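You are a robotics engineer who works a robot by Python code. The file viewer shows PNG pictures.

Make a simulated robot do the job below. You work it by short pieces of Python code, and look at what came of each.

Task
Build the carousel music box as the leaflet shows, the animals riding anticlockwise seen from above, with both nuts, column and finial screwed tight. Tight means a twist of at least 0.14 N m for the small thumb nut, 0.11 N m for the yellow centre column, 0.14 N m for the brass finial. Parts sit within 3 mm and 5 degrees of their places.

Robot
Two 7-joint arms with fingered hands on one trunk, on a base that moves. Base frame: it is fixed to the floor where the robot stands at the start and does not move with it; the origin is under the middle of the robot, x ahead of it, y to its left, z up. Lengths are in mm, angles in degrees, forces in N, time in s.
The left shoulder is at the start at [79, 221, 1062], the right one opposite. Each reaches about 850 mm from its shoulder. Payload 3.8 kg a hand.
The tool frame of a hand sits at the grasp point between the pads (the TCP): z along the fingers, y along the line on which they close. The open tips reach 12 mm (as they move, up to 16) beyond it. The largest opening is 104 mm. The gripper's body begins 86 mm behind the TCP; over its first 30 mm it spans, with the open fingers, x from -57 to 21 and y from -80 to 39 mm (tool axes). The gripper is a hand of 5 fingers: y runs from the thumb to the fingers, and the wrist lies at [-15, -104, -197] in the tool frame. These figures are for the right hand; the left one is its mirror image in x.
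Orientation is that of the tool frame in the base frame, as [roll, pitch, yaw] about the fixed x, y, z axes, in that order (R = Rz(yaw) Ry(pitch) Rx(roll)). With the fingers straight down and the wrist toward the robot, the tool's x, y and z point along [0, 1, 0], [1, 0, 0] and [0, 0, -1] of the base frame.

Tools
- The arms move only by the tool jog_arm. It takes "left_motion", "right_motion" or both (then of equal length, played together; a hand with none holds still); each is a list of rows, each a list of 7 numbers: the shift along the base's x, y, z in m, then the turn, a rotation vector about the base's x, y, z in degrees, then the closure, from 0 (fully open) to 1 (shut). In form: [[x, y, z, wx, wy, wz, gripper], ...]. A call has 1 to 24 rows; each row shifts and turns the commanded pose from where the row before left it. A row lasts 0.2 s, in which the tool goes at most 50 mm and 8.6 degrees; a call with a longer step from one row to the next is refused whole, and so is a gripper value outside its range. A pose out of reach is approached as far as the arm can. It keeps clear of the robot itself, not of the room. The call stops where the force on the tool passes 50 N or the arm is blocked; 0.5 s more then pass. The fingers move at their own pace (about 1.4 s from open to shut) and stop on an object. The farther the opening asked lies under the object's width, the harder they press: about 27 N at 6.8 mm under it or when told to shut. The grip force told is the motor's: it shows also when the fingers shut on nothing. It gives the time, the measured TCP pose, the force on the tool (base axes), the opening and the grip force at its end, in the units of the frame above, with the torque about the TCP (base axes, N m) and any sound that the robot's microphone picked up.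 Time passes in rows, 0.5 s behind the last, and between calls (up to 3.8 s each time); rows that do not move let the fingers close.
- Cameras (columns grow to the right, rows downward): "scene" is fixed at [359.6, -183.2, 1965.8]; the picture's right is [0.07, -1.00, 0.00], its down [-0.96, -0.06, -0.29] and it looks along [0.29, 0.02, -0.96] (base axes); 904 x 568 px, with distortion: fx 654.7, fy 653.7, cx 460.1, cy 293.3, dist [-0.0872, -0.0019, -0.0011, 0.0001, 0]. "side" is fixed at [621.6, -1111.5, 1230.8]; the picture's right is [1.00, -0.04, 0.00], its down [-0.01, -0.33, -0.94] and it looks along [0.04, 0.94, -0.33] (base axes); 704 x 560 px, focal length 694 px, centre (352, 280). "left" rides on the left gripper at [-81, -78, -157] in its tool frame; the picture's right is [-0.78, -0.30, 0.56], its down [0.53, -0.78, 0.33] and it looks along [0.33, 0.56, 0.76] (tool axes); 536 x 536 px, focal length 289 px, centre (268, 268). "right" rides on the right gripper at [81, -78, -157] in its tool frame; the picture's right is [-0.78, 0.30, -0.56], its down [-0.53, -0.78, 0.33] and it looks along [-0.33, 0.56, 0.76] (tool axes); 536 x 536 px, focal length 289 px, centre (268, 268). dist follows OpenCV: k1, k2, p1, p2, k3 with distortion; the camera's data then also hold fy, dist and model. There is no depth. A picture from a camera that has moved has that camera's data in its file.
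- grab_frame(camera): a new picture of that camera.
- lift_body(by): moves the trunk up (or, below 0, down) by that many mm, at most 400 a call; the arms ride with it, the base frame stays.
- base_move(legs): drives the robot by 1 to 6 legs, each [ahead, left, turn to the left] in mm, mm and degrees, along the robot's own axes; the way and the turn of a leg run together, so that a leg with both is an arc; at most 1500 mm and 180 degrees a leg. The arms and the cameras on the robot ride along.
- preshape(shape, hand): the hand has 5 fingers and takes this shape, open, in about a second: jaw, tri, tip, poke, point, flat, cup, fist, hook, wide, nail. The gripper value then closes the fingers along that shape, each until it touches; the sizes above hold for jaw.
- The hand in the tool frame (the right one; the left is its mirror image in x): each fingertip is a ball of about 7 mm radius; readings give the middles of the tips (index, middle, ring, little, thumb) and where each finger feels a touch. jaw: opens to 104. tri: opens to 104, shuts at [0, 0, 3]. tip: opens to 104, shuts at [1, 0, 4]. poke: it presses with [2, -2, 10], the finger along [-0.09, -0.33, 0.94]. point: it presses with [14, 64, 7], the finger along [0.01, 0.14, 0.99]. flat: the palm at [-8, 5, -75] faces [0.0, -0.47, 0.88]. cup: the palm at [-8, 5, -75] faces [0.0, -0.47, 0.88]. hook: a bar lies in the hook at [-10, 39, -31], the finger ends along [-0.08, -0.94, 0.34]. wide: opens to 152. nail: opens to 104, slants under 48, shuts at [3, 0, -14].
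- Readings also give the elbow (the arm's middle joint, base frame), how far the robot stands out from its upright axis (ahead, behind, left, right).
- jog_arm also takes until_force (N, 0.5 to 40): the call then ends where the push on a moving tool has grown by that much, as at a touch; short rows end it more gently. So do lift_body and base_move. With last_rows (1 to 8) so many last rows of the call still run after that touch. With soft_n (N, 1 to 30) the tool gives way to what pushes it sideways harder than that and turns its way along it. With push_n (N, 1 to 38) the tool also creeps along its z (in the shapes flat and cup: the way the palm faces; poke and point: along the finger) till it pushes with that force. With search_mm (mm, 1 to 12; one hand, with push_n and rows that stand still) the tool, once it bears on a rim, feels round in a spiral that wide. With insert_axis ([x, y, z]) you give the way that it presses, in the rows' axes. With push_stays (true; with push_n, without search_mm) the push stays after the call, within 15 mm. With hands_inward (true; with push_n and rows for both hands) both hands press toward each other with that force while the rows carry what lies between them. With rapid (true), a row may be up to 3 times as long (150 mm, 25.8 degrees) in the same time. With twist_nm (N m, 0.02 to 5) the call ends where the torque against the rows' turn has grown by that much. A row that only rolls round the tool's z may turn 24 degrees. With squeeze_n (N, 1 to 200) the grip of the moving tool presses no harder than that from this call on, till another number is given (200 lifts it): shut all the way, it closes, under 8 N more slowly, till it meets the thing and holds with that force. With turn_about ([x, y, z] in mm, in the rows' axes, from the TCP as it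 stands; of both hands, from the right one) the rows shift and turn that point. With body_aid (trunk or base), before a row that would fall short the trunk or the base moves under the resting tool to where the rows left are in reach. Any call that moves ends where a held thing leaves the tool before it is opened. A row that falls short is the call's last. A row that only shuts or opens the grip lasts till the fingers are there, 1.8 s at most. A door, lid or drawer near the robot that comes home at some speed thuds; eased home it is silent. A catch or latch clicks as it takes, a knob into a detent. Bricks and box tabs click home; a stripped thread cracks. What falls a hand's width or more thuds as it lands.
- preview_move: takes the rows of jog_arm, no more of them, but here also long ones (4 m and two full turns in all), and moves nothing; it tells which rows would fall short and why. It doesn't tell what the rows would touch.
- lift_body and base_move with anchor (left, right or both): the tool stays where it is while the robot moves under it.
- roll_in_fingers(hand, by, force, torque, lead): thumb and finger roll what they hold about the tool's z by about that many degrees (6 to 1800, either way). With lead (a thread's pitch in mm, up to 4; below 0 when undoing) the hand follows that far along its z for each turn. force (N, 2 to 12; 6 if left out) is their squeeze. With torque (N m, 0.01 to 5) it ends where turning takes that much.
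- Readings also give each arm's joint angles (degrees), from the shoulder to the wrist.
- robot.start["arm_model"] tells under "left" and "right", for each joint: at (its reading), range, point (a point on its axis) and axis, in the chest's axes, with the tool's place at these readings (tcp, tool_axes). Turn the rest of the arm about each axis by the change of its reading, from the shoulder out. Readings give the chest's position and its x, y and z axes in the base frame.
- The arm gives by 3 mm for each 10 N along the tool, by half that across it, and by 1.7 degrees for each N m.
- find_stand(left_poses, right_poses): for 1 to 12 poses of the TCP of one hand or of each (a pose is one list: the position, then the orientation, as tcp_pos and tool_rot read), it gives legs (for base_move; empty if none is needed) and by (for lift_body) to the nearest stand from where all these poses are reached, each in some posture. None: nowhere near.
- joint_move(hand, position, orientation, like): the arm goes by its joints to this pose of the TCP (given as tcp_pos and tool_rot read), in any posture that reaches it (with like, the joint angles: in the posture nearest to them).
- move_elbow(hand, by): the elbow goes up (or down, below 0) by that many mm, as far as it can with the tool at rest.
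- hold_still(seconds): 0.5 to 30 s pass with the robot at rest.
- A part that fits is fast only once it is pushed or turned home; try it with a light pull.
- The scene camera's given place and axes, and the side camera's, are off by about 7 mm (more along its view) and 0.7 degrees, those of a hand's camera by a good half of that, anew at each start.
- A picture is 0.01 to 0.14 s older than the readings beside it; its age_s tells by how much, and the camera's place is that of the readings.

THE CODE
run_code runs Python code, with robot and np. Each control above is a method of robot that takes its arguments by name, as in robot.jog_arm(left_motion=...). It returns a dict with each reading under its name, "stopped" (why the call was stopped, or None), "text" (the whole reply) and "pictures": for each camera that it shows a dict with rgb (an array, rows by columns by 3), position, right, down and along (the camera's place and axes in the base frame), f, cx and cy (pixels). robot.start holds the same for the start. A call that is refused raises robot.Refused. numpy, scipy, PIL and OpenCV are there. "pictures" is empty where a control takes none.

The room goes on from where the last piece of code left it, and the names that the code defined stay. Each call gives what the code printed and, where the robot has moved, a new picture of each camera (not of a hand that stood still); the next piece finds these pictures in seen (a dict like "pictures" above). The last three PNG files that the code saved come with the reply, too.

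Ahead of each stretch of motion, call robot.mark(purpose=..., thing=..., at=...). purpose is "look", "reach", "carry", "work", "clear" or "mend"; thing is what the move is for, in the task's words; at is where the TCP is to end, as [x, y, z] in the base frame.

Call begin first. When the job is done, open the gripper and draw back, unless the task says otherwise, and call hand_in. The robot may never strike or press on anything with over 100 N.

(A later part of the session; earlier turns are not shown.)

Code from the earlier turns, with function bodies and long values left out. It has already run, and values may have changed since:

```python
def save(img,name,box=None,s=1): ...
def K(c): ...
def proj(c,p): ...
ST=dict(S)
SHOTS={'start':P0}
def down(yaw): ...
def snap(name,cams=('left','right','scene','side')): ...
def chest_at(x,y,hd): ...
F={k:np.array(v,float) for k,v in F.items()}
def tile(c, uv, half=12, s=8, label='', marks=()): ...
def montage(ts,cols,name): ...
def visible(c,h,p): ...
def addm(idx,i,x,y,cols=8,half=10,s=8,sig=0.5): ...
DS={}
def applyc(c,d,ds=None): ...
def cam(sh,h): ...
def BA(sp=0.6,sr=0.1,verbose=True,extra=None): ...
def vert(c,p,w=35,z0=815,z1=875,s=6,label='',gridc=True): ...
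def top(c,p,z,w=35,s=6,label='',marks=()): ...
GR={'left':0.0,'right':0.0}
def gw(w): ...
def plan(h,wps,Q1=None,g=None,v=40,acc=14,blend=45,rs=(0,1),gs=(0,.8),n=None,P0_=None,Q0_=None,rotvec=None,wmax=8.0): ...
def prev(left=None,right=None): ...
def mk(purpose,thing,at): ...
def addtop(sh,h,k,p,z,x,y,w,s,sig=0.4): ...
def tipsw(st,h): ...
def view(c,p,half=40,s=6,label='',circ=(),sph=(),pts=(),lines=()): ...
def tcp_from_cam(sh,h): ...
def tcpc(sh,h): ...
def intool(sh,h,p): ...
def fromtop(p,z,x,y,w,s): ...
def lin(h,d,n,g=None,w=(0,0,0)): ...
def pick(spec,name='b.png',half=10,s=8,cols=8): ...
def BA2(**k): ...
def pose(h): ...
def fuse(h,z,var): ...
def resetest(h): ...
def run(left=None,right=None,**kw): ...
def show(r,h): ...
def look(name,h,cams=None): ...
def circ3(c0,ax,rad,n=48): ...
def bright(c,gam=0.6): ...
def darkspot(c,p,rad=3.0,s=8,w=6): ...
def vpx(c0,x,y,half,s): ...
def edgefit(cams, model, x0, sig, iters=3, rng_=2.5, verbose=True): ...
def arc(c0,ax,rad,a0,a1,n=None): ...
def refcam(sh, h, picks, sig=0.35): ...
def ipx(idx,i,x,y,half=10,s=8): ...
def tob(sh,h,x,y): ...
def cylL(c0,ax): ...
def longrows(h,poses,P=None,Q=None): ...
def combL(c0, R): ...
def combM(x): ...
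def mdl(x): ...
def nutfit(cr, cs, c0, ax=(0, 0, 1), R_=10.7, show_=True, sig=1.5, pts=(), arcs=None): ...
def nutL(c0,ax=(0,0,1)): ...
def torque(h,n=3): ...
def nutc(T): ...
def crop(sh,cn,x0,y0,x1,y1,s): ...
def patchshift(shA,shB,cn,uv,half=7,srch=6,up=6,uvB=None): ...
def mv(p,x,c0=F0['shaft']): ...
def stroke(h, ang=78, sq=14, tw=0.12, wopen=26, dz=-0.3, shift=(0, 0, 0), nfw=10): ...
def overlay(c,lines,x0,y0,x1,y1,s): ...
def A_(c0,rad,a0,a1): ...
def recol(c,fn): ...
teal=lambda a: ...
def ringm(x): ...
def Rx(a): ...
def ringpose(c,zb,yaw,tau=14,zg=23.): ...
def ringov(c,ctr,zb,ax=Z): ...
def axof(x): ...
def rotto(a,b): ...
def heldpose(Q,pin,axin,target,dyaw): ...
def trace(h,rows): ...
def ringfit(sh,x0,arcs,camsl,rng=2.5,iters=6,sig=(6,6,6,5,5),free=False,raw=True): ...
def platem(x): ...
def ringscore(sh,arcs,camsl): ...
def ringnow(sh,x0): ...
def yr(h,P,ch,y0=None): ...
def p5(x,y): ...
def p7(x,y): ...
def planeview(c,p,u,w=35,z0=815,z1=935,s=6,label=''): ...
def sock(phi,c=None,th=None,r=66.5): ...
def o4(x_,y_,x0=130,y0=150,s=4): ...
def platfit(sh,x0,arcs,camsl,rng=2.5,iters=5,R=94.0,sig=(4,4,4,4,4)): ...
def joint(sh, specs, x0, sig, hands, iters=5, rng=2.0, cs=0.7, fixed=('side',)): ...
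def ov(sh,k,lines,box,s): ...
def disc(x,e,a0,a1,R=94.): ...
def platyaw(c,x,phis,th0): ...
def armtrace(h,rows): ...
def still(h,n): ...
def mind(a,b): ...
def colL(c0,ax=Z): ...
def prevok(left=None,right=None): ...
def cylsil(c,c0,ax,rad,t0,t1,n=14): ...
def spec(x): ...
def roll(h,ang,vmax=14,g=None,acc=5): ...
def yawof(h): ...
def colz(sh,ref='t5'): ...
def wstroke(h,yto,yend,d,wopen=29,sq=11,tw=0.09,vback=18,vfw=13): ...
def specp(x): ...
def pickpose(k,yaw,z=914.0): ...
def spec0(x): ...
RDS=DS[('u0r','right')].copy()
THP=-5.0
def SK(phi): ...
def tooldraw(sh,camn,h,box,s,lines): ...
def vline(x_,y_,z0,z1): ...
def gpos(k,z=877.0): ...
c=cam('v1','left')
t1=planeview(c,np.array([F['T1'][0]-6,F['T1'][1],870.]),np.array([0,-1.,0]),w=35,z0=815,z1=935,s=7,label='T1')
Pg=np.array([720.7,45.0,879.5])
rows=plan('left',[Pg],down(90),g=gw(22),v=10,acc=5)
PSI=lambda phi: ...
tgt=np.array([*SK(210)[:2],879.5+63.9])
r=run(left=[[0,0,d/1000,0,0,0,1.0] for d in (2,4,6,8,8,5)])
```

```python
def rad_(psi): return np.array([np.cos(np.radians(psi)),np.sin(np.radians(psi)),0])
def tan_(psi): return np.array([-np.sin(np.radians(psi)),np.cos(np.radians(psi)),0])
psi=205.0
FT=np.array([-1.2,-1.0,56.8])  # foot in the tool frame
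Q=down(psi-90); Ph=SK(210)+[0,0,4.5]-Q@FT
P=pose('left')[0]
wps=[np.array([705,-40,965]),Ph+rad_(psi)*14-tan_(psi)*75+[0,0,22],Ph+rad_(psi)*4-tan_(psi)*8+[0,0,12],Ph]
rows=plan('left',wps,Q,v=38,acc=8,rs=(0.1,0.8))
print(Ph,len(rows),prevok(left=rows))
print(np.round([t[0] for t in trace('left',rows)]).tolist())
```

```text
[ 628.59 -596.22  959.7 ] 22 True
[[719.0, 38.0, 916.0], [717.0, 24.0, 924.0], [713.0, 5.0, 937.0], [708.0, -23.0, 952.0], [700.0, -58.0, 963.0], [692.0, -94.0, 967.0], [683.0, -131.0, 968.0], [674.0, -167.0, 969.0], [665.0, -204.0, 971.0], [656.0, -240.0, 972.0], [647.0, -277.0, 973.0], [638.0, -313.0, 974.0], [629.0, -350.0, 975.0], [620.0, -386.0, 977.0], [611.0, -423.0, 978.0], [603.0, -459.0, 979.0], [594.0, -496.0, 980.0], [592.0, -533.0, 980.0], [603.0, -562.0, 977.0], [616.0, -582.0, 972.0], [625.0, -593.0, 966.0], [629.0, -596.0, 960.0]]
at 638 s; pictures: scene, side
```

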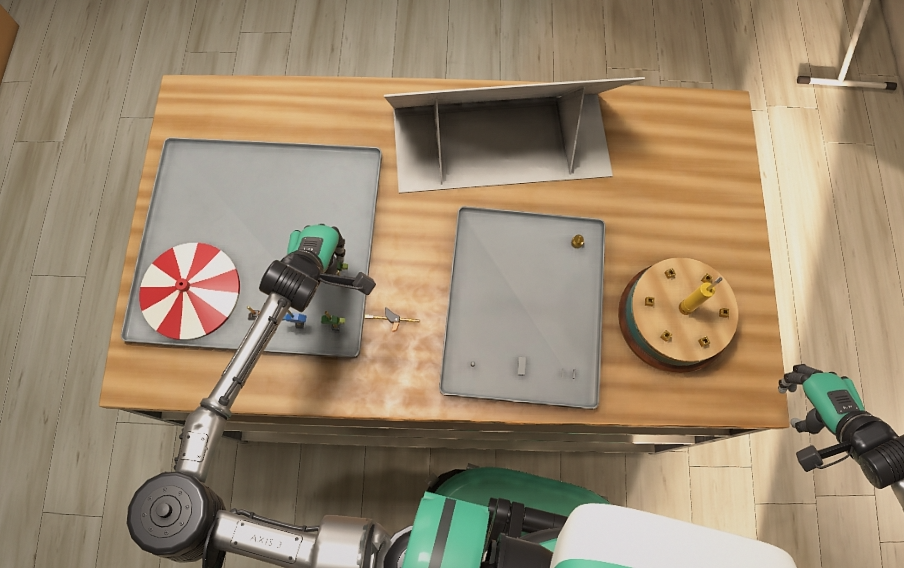

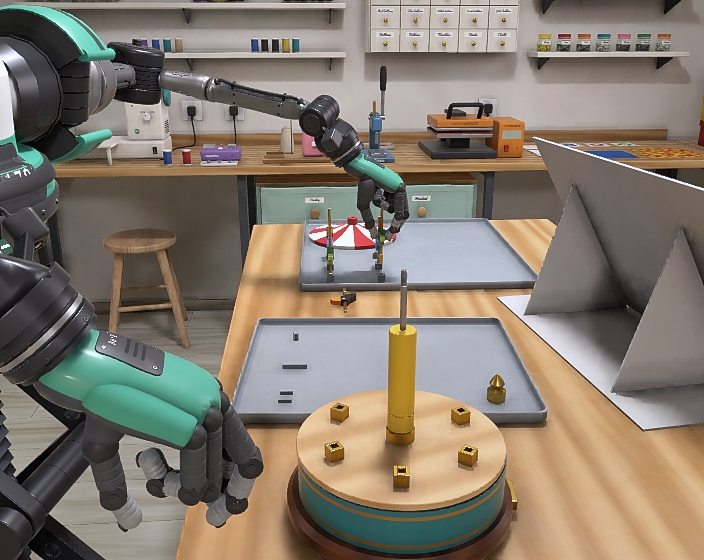

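```python
r=run(left=rows)
look('v4','left',cams=('left','right','side','scene')); DS[('v4','right')]=RDS.copy()
p=SK(210)+[0,0,3]
ts=[view(cam('v4',k),p,half=28,s=10,label=k) for k in ('left','right','side')]
montage(ts,3,'a.png')
```

```text
t642.6 left [630.9, -595.7, 957.4] [-179.6, 0.3, 114.5] F [-1.0, 1.1, 0.2] M [0.01, 0.0, -0.01] w 9.6 g 9.5 | stop: None
   tips [-8.7, 10.6, 3.9] [8.0, 11.4, 2.7] [-0.5, -12.6, 3.1] q [99.7, -12.2, -95.9, 72.3, 62.4, -102.0, 116.8] elb [522.0, -296.3, 1184.2]
   * left_touch : [[-6.9, 6.1, 4.3], [9.0, 6.2, 3.0], None, None, [-0.4, -6.2, 1.0]]
   est [ 630.61 -595.76  957.68] 0.84
at 643 s; pictures: scene, left, side, a.png
```

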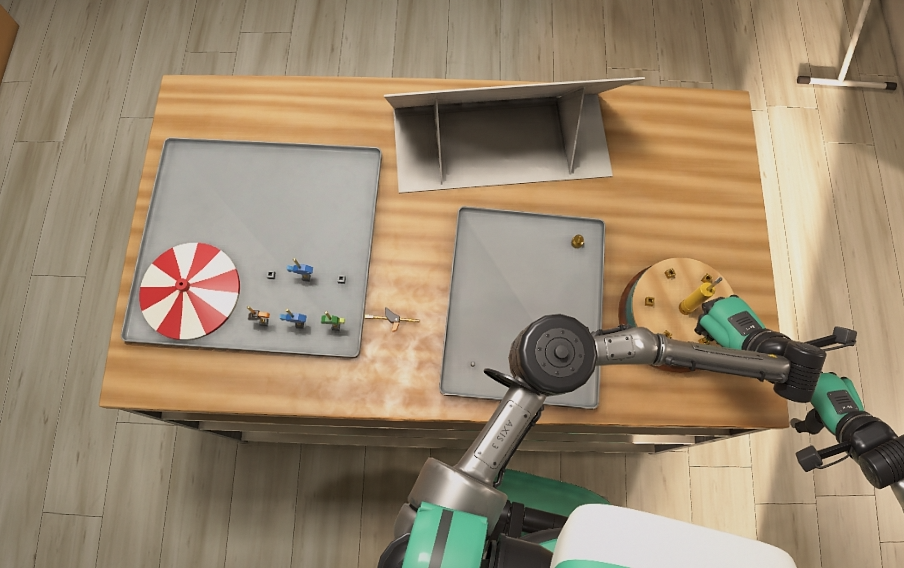

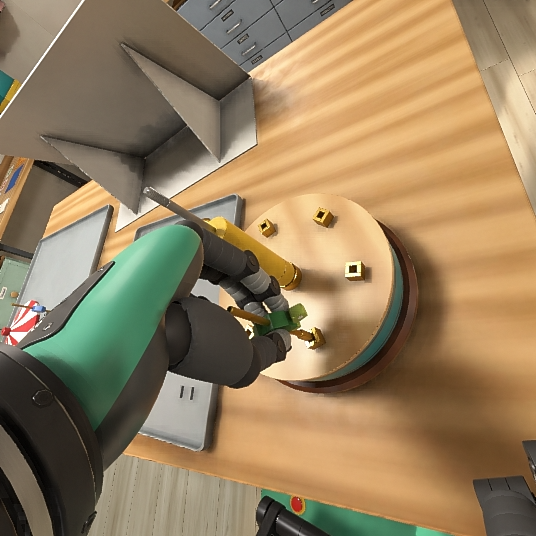

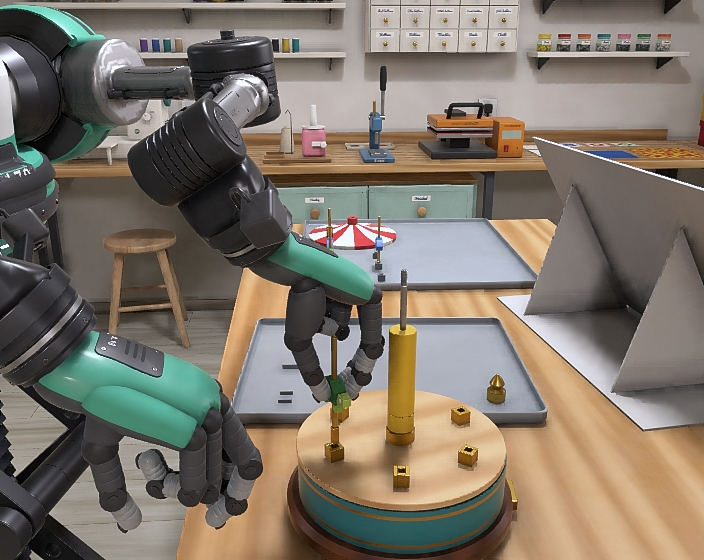

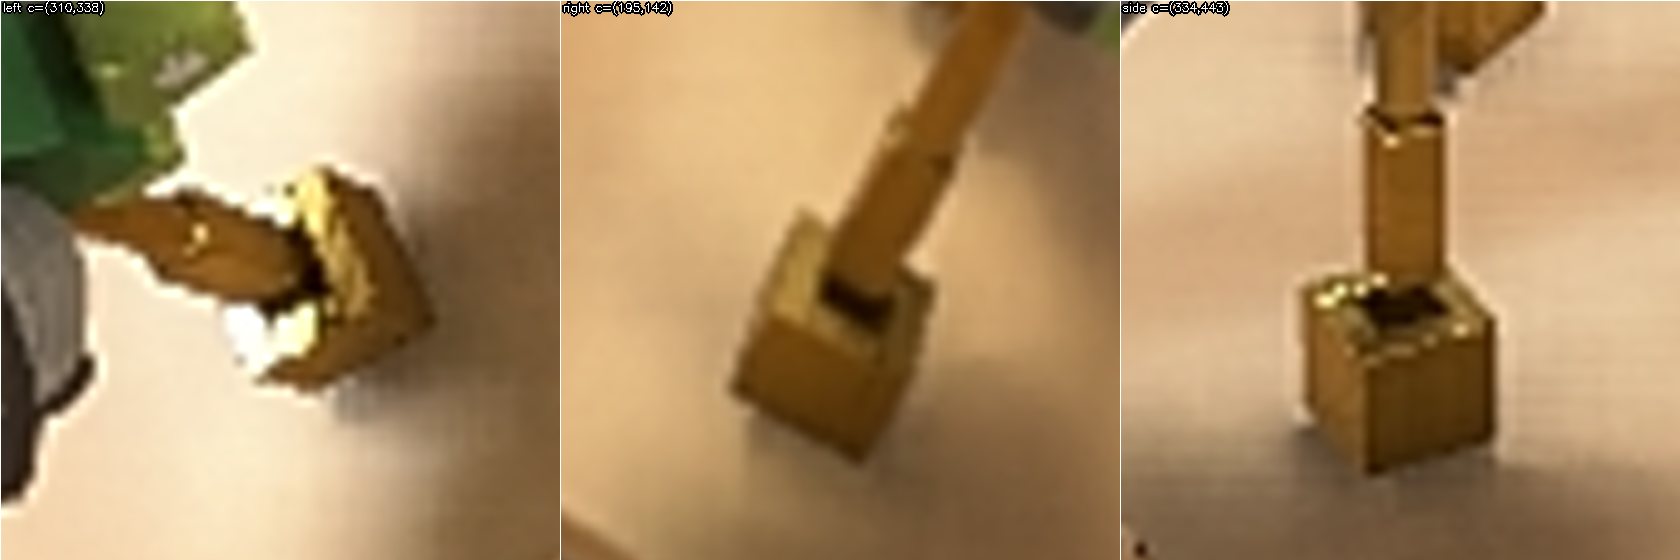

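```python
import cv2
from scipy import ndimage as ndi
def samp(c,Pw):
    Pw=np.asarray(Pw,float); sh=Pw.shape[:-1]
    uv=np.array(proj(c,Pw.reshape(-1,3))).reshape(-1,2)
    im=c['rgb'].astype(np.float32)
    out=np.stack([ndi.map_coordinates(im[...,k],[uv[:,1],uv[:,0]],order=3,mode='nearest') for k in range(3)],-1)
    return out.reshape(*sh,3)
def vplane(c,p,w=14,z0=884,z1=930,st=0.1):
    d=np.array(p[:2])-np.array(c['position'][:2]); d/=np.linalg.norm(d); u=np.array([d[1],-d[0],0])
    us=np.arange(-w,w+1e-6,st); zs=np.arange(z1,z0-1e-6,-st)
    Pw=np.array([p[0],p[1],0])[None,None]+us[None,:,None]*u+zs[:,None,None]*np.array([0,0,1.])
    return samp(c,Pw),us,zs,u
def edges2(im,us,zs,za,zb,hw,c0=0,tol=2.5):
    m=(zs>=za)&(zs<=zb); pr=im[m].mean(0); g=np.linalg.norm(ndi.gaussian_filter1d(pr,3,axis=0,order=1),axis=1)
    e=[]
    for s in(-1,1):
        k=np.where(abs(us-(c0+s*hw))<=tol)[0]; i=k[np.argmax(g[k])]
        j=np.arange(max(i-6,0),min(i+7,len(us))); w_=np.clip(g[j]-0.6*g[i],0,None); e.append((us[j]*w_).sum()/w_.sum())
    return e
def footoff(sh,p,psi,cams=('left','right','side'),zf=(906,912),c0=None,name='a.png',extra=()):
    A=[];b=[];ts=[]
    for k in cams:
        c=cam(sh,k); im,us,zs,u=vplane(c,p)
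        sp=abs(u@rad_(psi))+abs(u@tan_(psi))
        es=edges2(im,us,zs,890.5,895,6.6*sp,tol=2.2)
        cc=np.mean(es) if c0 is None or k not in c0 else c0[k]
        ef=edges2(im,us,zs,zf[0]+(2 if k=='left' else 0),zf[1]+(2 if k=='left' else 0),3*sp,c0=cc,tol=2.0)
        o=np.mean(ef)-np.mean(es); A.append(u[:2]); b.append(o)
        print(k,'u',np.round(u[:2],2),'sock',np.round(es,2),'w %.1f'%((es[1]-es[0])/sp),'foot',np.round(ef,2),'w %.1f'%((ef[1]-ef[0])/sp),'off %.2f'%o)
        t=np.ascontiguousarray(np.clip(im,0,255).astype(np.uint8)); t=cv2.resize(t,None,fx=2,fy=2)
        X=lambda x:int(round((x-us[0])*20)); Y=lambda z:int(round((zs[0]-z)*20))
        for e in es: cv2.line(t,(X(e),Y(890.5)),(X(e),Y(895)),(0,255,255),1)
        for e in ef: cv2.line(t,(X(e),Y(zf[0])),(X(e),Y(zf[1])),(255,0,255),1)
        cv2.line(t,(X(np.mean(es)),0),(X(np.mean(es)),t.shape[0]),(0,255,255),1)
        for z in range(885,931,5): cv2.line(t,(0,Y(z)),(10,Y(z)),(255,0,255),1); cv2.putText(t,str(z),(12,Y(z)+4),0,0.4,(255,0,255))
        cv2.putText(t,k,(60,15),0,0.5,(0,0,255)); ts.append(t)
    montage(ts,3,name)
    A=np.array(A);b=np.array(b); x=np.linalg.lstsq(A,b,rcond=None)[0]
    print('foot - socket',np.round(x,2),'res',np.round(A@x-b,2)); return x
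off=footoff('v4',SK(210),205)
```

```text
left u [ 0.95 -0.31] sock [-8.08  9.7 ] w 12.6 foot [-2.93  4.33] w 5.1 off -0.11
right u [ 0.29 -0.96] sock [-5.36  8.9 ] w 12.6 foot [-2.37  3.58] w 5.2 off -1.17
side u [ 1.   -0.01] sock [-8.49  8.12] w 12.5 foot [-3.16  3.84] w 5.3 off 0.53
foot - socket [0.45 1.39] res [ 0.11 -0.03 -0.09]
at 643 s; pictures: a.png
```

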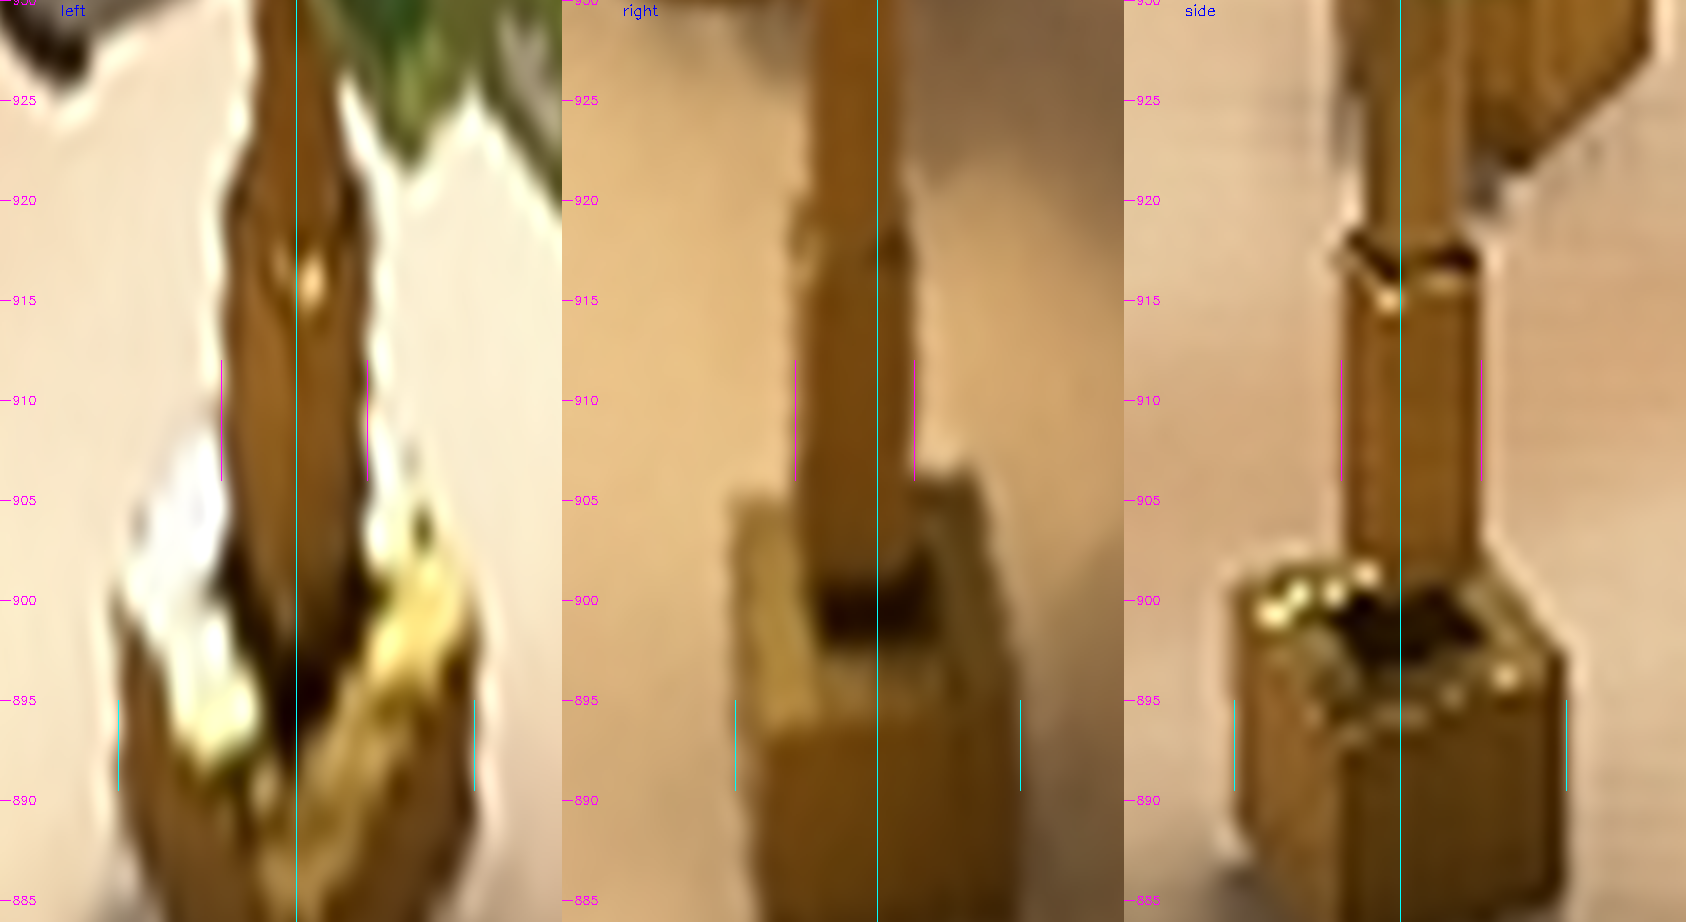

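```python
snap('v5'); DS[('v5','right')]=RDS.copy()
off=footoff('v5',SK(210),205)
print(SHOTS['v5']['left']['position'],SHOTS['v4']['left']['position'],SHOTS['v5']['right']['position'],SHOTS['v4']['right']['position'])
```

```text
left u [ 0.95 -0.31] sock [-8.52  9.31] w 12.6 foot [-3.38  3.98] w 5.2 off -0.09
right u [ 0.29 -0.96] sock [-5.37  8.89] w 12.6 foot [-2.39  3.58] w 5.3 off -1.17
side u [ 1.   -0.01] sock [-8.49  8.12] w 12.5 foot [-3.16  3.84] w 5.3 off 0.53
foot - socket [0.46 1.39] res [ 0.1  -0.03 -0.08]
[ 592.5 -701.5 1114.9] [ 592.5 -701.5 1114.9] [ 430.9 -658.5 1093.5] [ 430.9 -658.5 1093.5]
at 643 s; pictures: a.png
```

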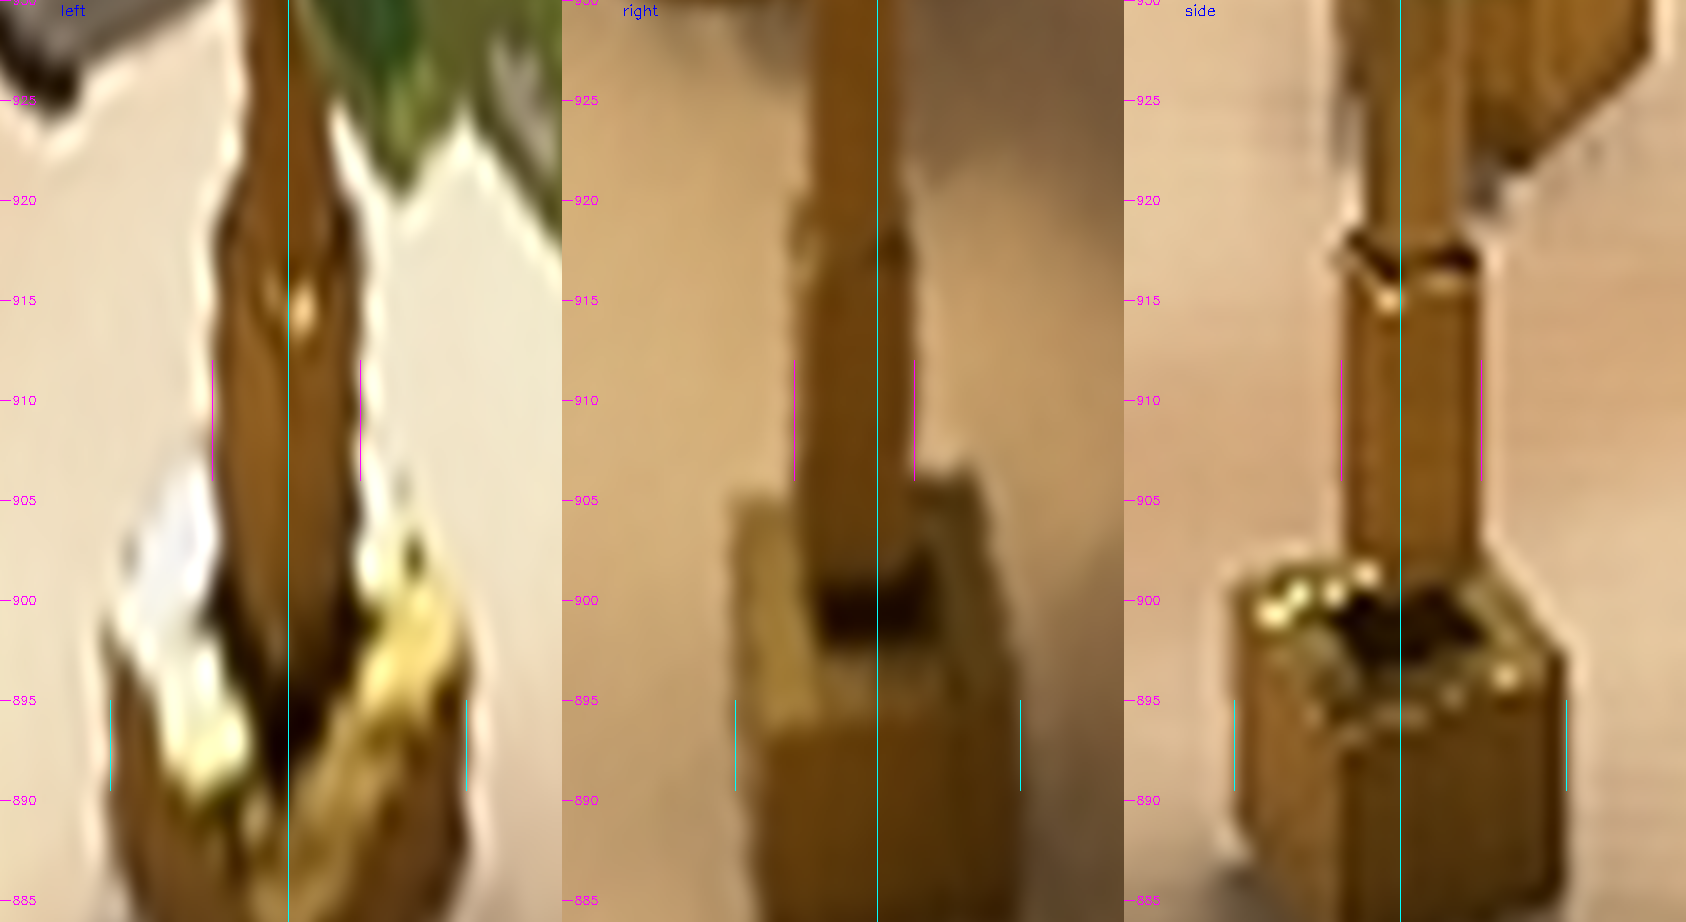

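```python
def insert(off,tot=19.0,uf=3.0,g=1.0,w=(0,0,0)):
    rows=[[-off[0]/2000,-off[1]/2000,-0.0005,w[0]/2,w[1]/2,w[2]/2,g]]*2+[[0,0,-0.0015,0,0,0,g]]*int(round((tot-1)/1.5))
    return run(left=rows,until_force=uf)
z0=pose('left')[0][2]
r=insert([0.4,1.2])
look('v6','left',cams=('left','right','side','scene')); DS[('v6','right')]=RDS.copy()
print('dz',pose('left')[0][2]-z0)
off=footoff('v6',SK(210),205,zf=(907,912))
```

```text
t645.8 left [628.7, -597.0, 940.0] [-179.8, 0.4, 114.9] F [0.7, -0.6, 2.5] M [0.02, 0.04, -0.03] w 9.5 g 10.4 | stop: None
   tips [-8.7, 10.6, 3.9] [8.0, 11.4, 2.7] [-0.5, -12.6, 3.1] q [95.8, -12.7, -95.6, 71.4, 58.6, -102.2, 117.2] elb [521.5, -299.9, 1169.7]
   * left_touch : [[-8.4, 6.2, 4.9], [9.4, 7.0, 5.0], None, None, [-0.3, -5.4, 2.0]]
   est [ 629.37 -597.15  938.8 ] 0.52
dz -17.78105609340446
left u [ 0.95 -0.31] sock [-8.7   9.09] w 12.6 foot [-2.09  6.04] w 5.8 off 1.78
right u [ 0.28 -0.96] sock [-6.87  7.42] w 12.6 foot [-1.97  2.61] w 4.0 off 0.05
side u [ 1.   -0.01] sock [-8.74  8.06] w 12.6 foot [-3.01  1.9 ] w 3.7 off -0.21
foot - socket [ 0.7  -0.19] res [-1.06  0.34  0.91]
at 646 s; pictures: scene, left, side, a.png
```

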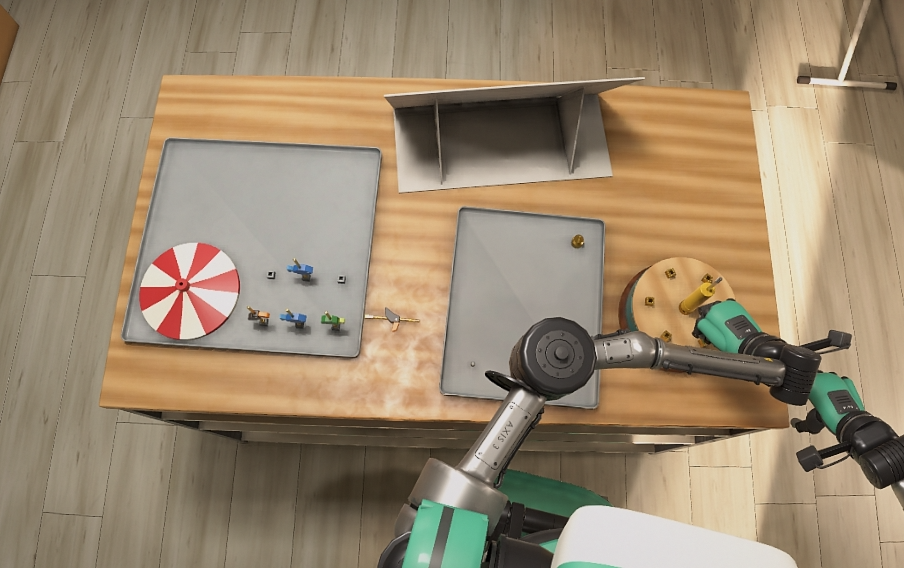

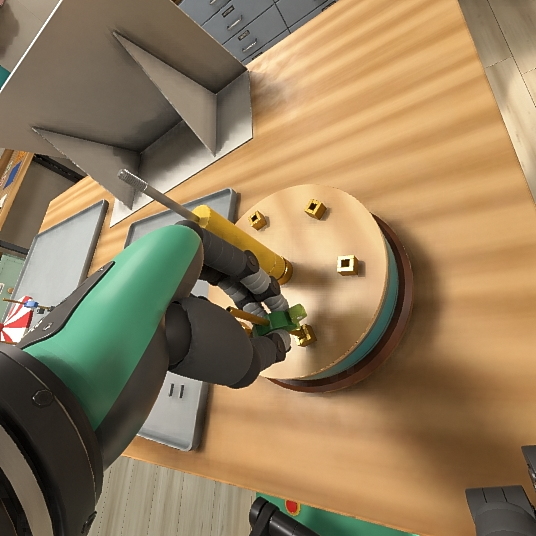

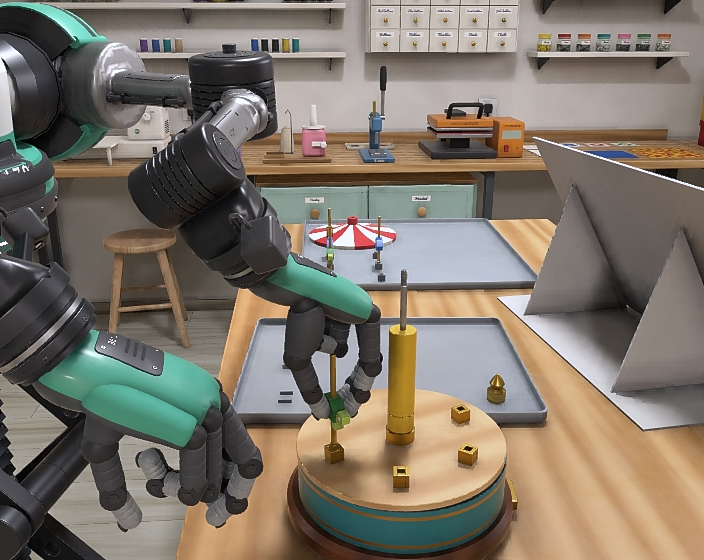

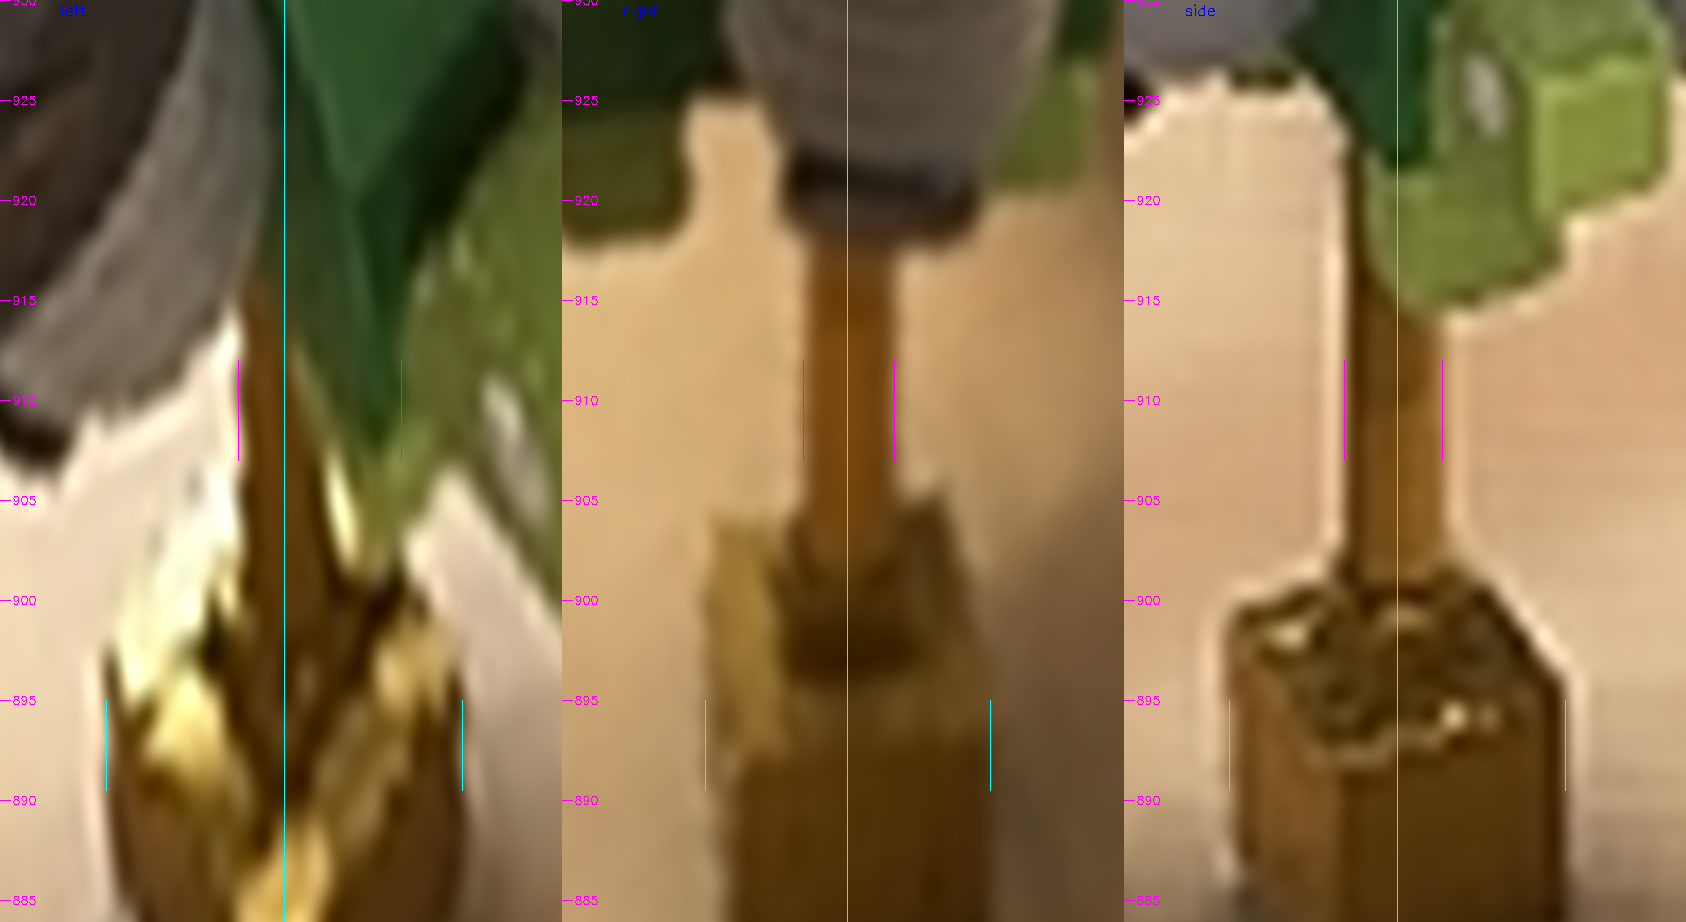

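```python
def release(psi,thing):
    P=pose('left')[0]
    mk('clear',thing,P+[0,0,60])
    return run(left=[[0,0,0,0,0,0,gw(21)]])
def toanimal(psi,Pg,thing,stop=0.0):
    P=pose('left')[0]
    wps=[P+[0,0,40],P+[0,0,74]+rad_(psi)*8-tan_(psi)*14]
    if psi>170: wps.append(np.array([615,-490,1030.]))
    wps+=[np.array([Pg[0]*0.8+0.2*P[0],Pg[1]-130,1000]),Pg+[0,-20,92],Pg+[0,0,62],Pg+[0,0,stop]]
    rows=plan('left',wps,down(90),g=gw(26),v=46,acc=10,rs=(0.14,0.75),gs=(0.2,0.5))
    return rows
r=release(205,'turtle'); GR['left']=gw(21)
Pg=np.array([720.9,107.6,877.0])
rows=toanimal(205,Pg,'fish')
print(len(rows),prevok(left=rows))
print(np.round([t[0] for t in trace('left',rows)]).tolist())
look('v7','left',cams=('left','right','side','scene')); DS[('v7','right')]=RDS.copy()
save(crop('v7','side',270,290,440,480,6),'a.png')
```

```text
t647.3 left [628.1, -596.3, 939.3] [-179.8, 0.3, 114.9] F [0.5, 0.0, -1.3] M [0.03, -0.01, -0.02] w 21.2 g 0.0 | stop: None
   tips [-9.3, 17.5, 4.0] [8.5, 16.8, 4.3] [0.2, -18.0, 2.7] q [95.8, -12.7, -95.6, 71.4, 58.6, -102.1, 117.2] elb [521.5, -299.9, 1169.7]
   * left_mean force : [-0.31, -0.2, 0.98]
   est [ 629.04 -597.05  939.39] 0.45
23 True
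[[629.0, -597.0, 949.0], [629.0, -597.0, 968.0], [623.0, -592.0, 996.0], [616.0, -563.0, 1017.0], [616.0, -519.0, 1025.0], [619.0, -475.0, 1028.0], [626.0, -432.0, 1026.0], [634.0, -388.0, 1023.0], [642.0, -345.0, 1021.0], [650.0, -302.0, 1018.0], [658.0, -258.0, 1015.0], [667.0, -215.0, 1012.0], [675.0, -171.0, 1010.0], [683.0, -128.0, 1007.0], [691.0, -85.0, 1004.0], [699.0, -41.0, 1000.0], [707.0, 2.0, 993.0], [714.0, 44.0, 981.0], [720.0, 84.0, 965.0], [721.0, 105.0, 935.0], [721.0, 108.0, 906.0], [721.0, 108.0, 887.0], [721.0, 108.0, 877.0]]
at 647 s; pictures: scene, left, side, a.png
```

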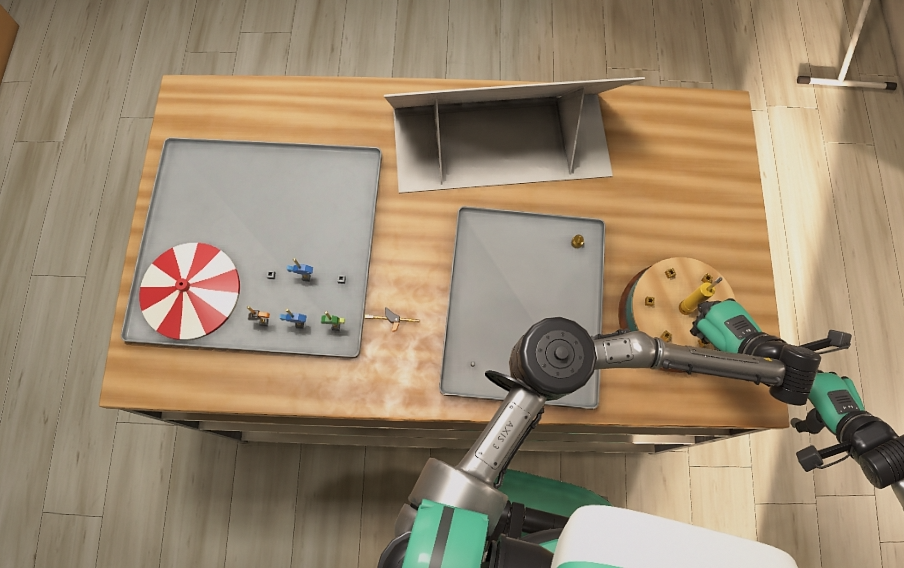

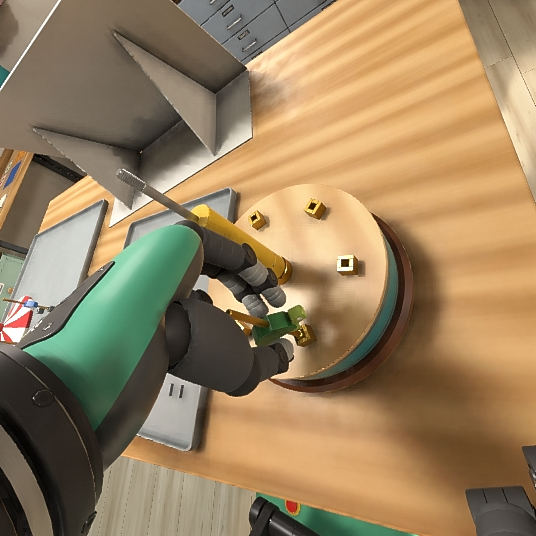

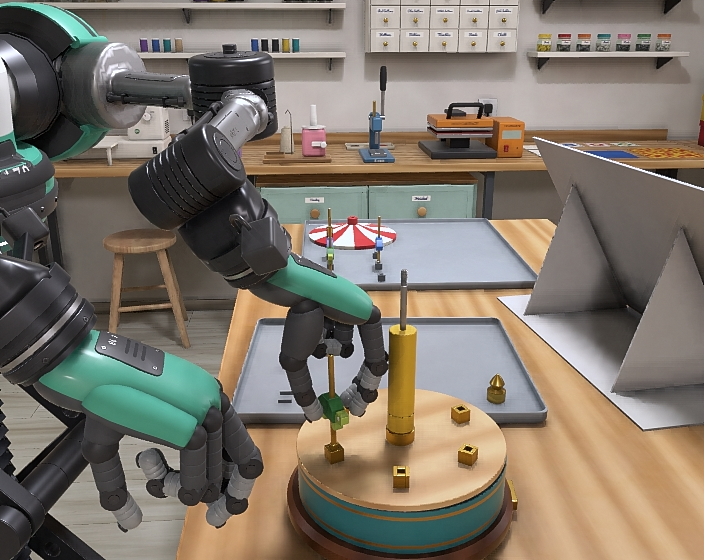

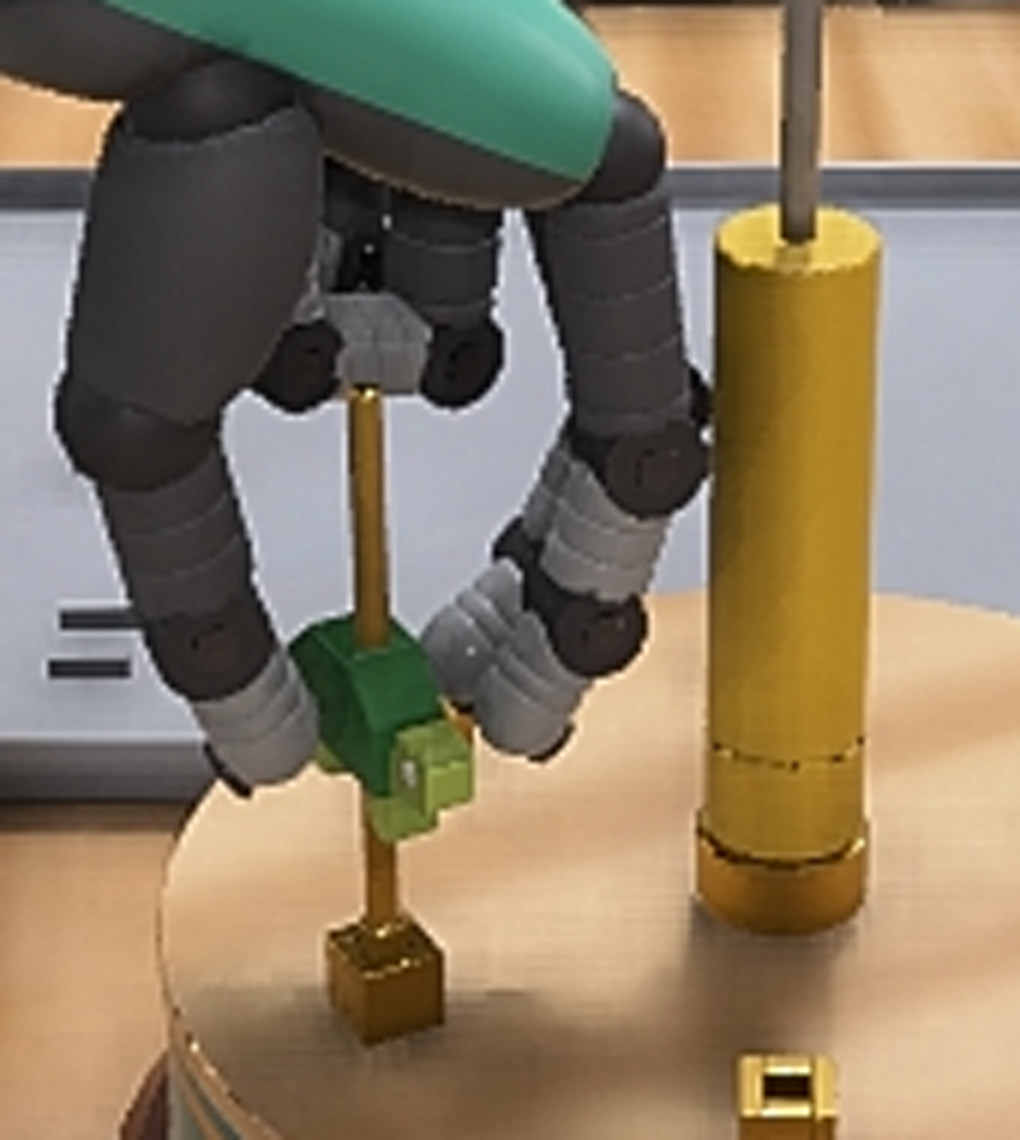

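```python
mk('reach','fish',Pg)
r=run(left=rows)
look('v8','left',cams=('left','right','side','scene')); DS[('v8','right')]=RDS.copy()
save(crop('v8','left',200,260,380,420,6),'a.png')
save(crop('v8','side',280,190,520,530,4),'b.png')
```

```text
t652.3 left [720.8, 106.8, 877.1] [-180.0, 0.0, 89.8] F [-0.1, -0.3, -0.2] M [0.02, -0.02, -0.05] w 26.0 g 0.0 | stop: None
   tips [-9.4, 20.4, 4.2] [8.2, 19.9, 3.3] [-0.4, -20.0, 3.2] q [113.0, 100.0, -119.6, 96.1, 79.0, -40.4, 10.9] elb [296.3, 134.4, 1150.6]
   est [720.81 106.9  877.1 ] 0.84
at 652 s; pictures: scene, left, side, a.png, b.png
```

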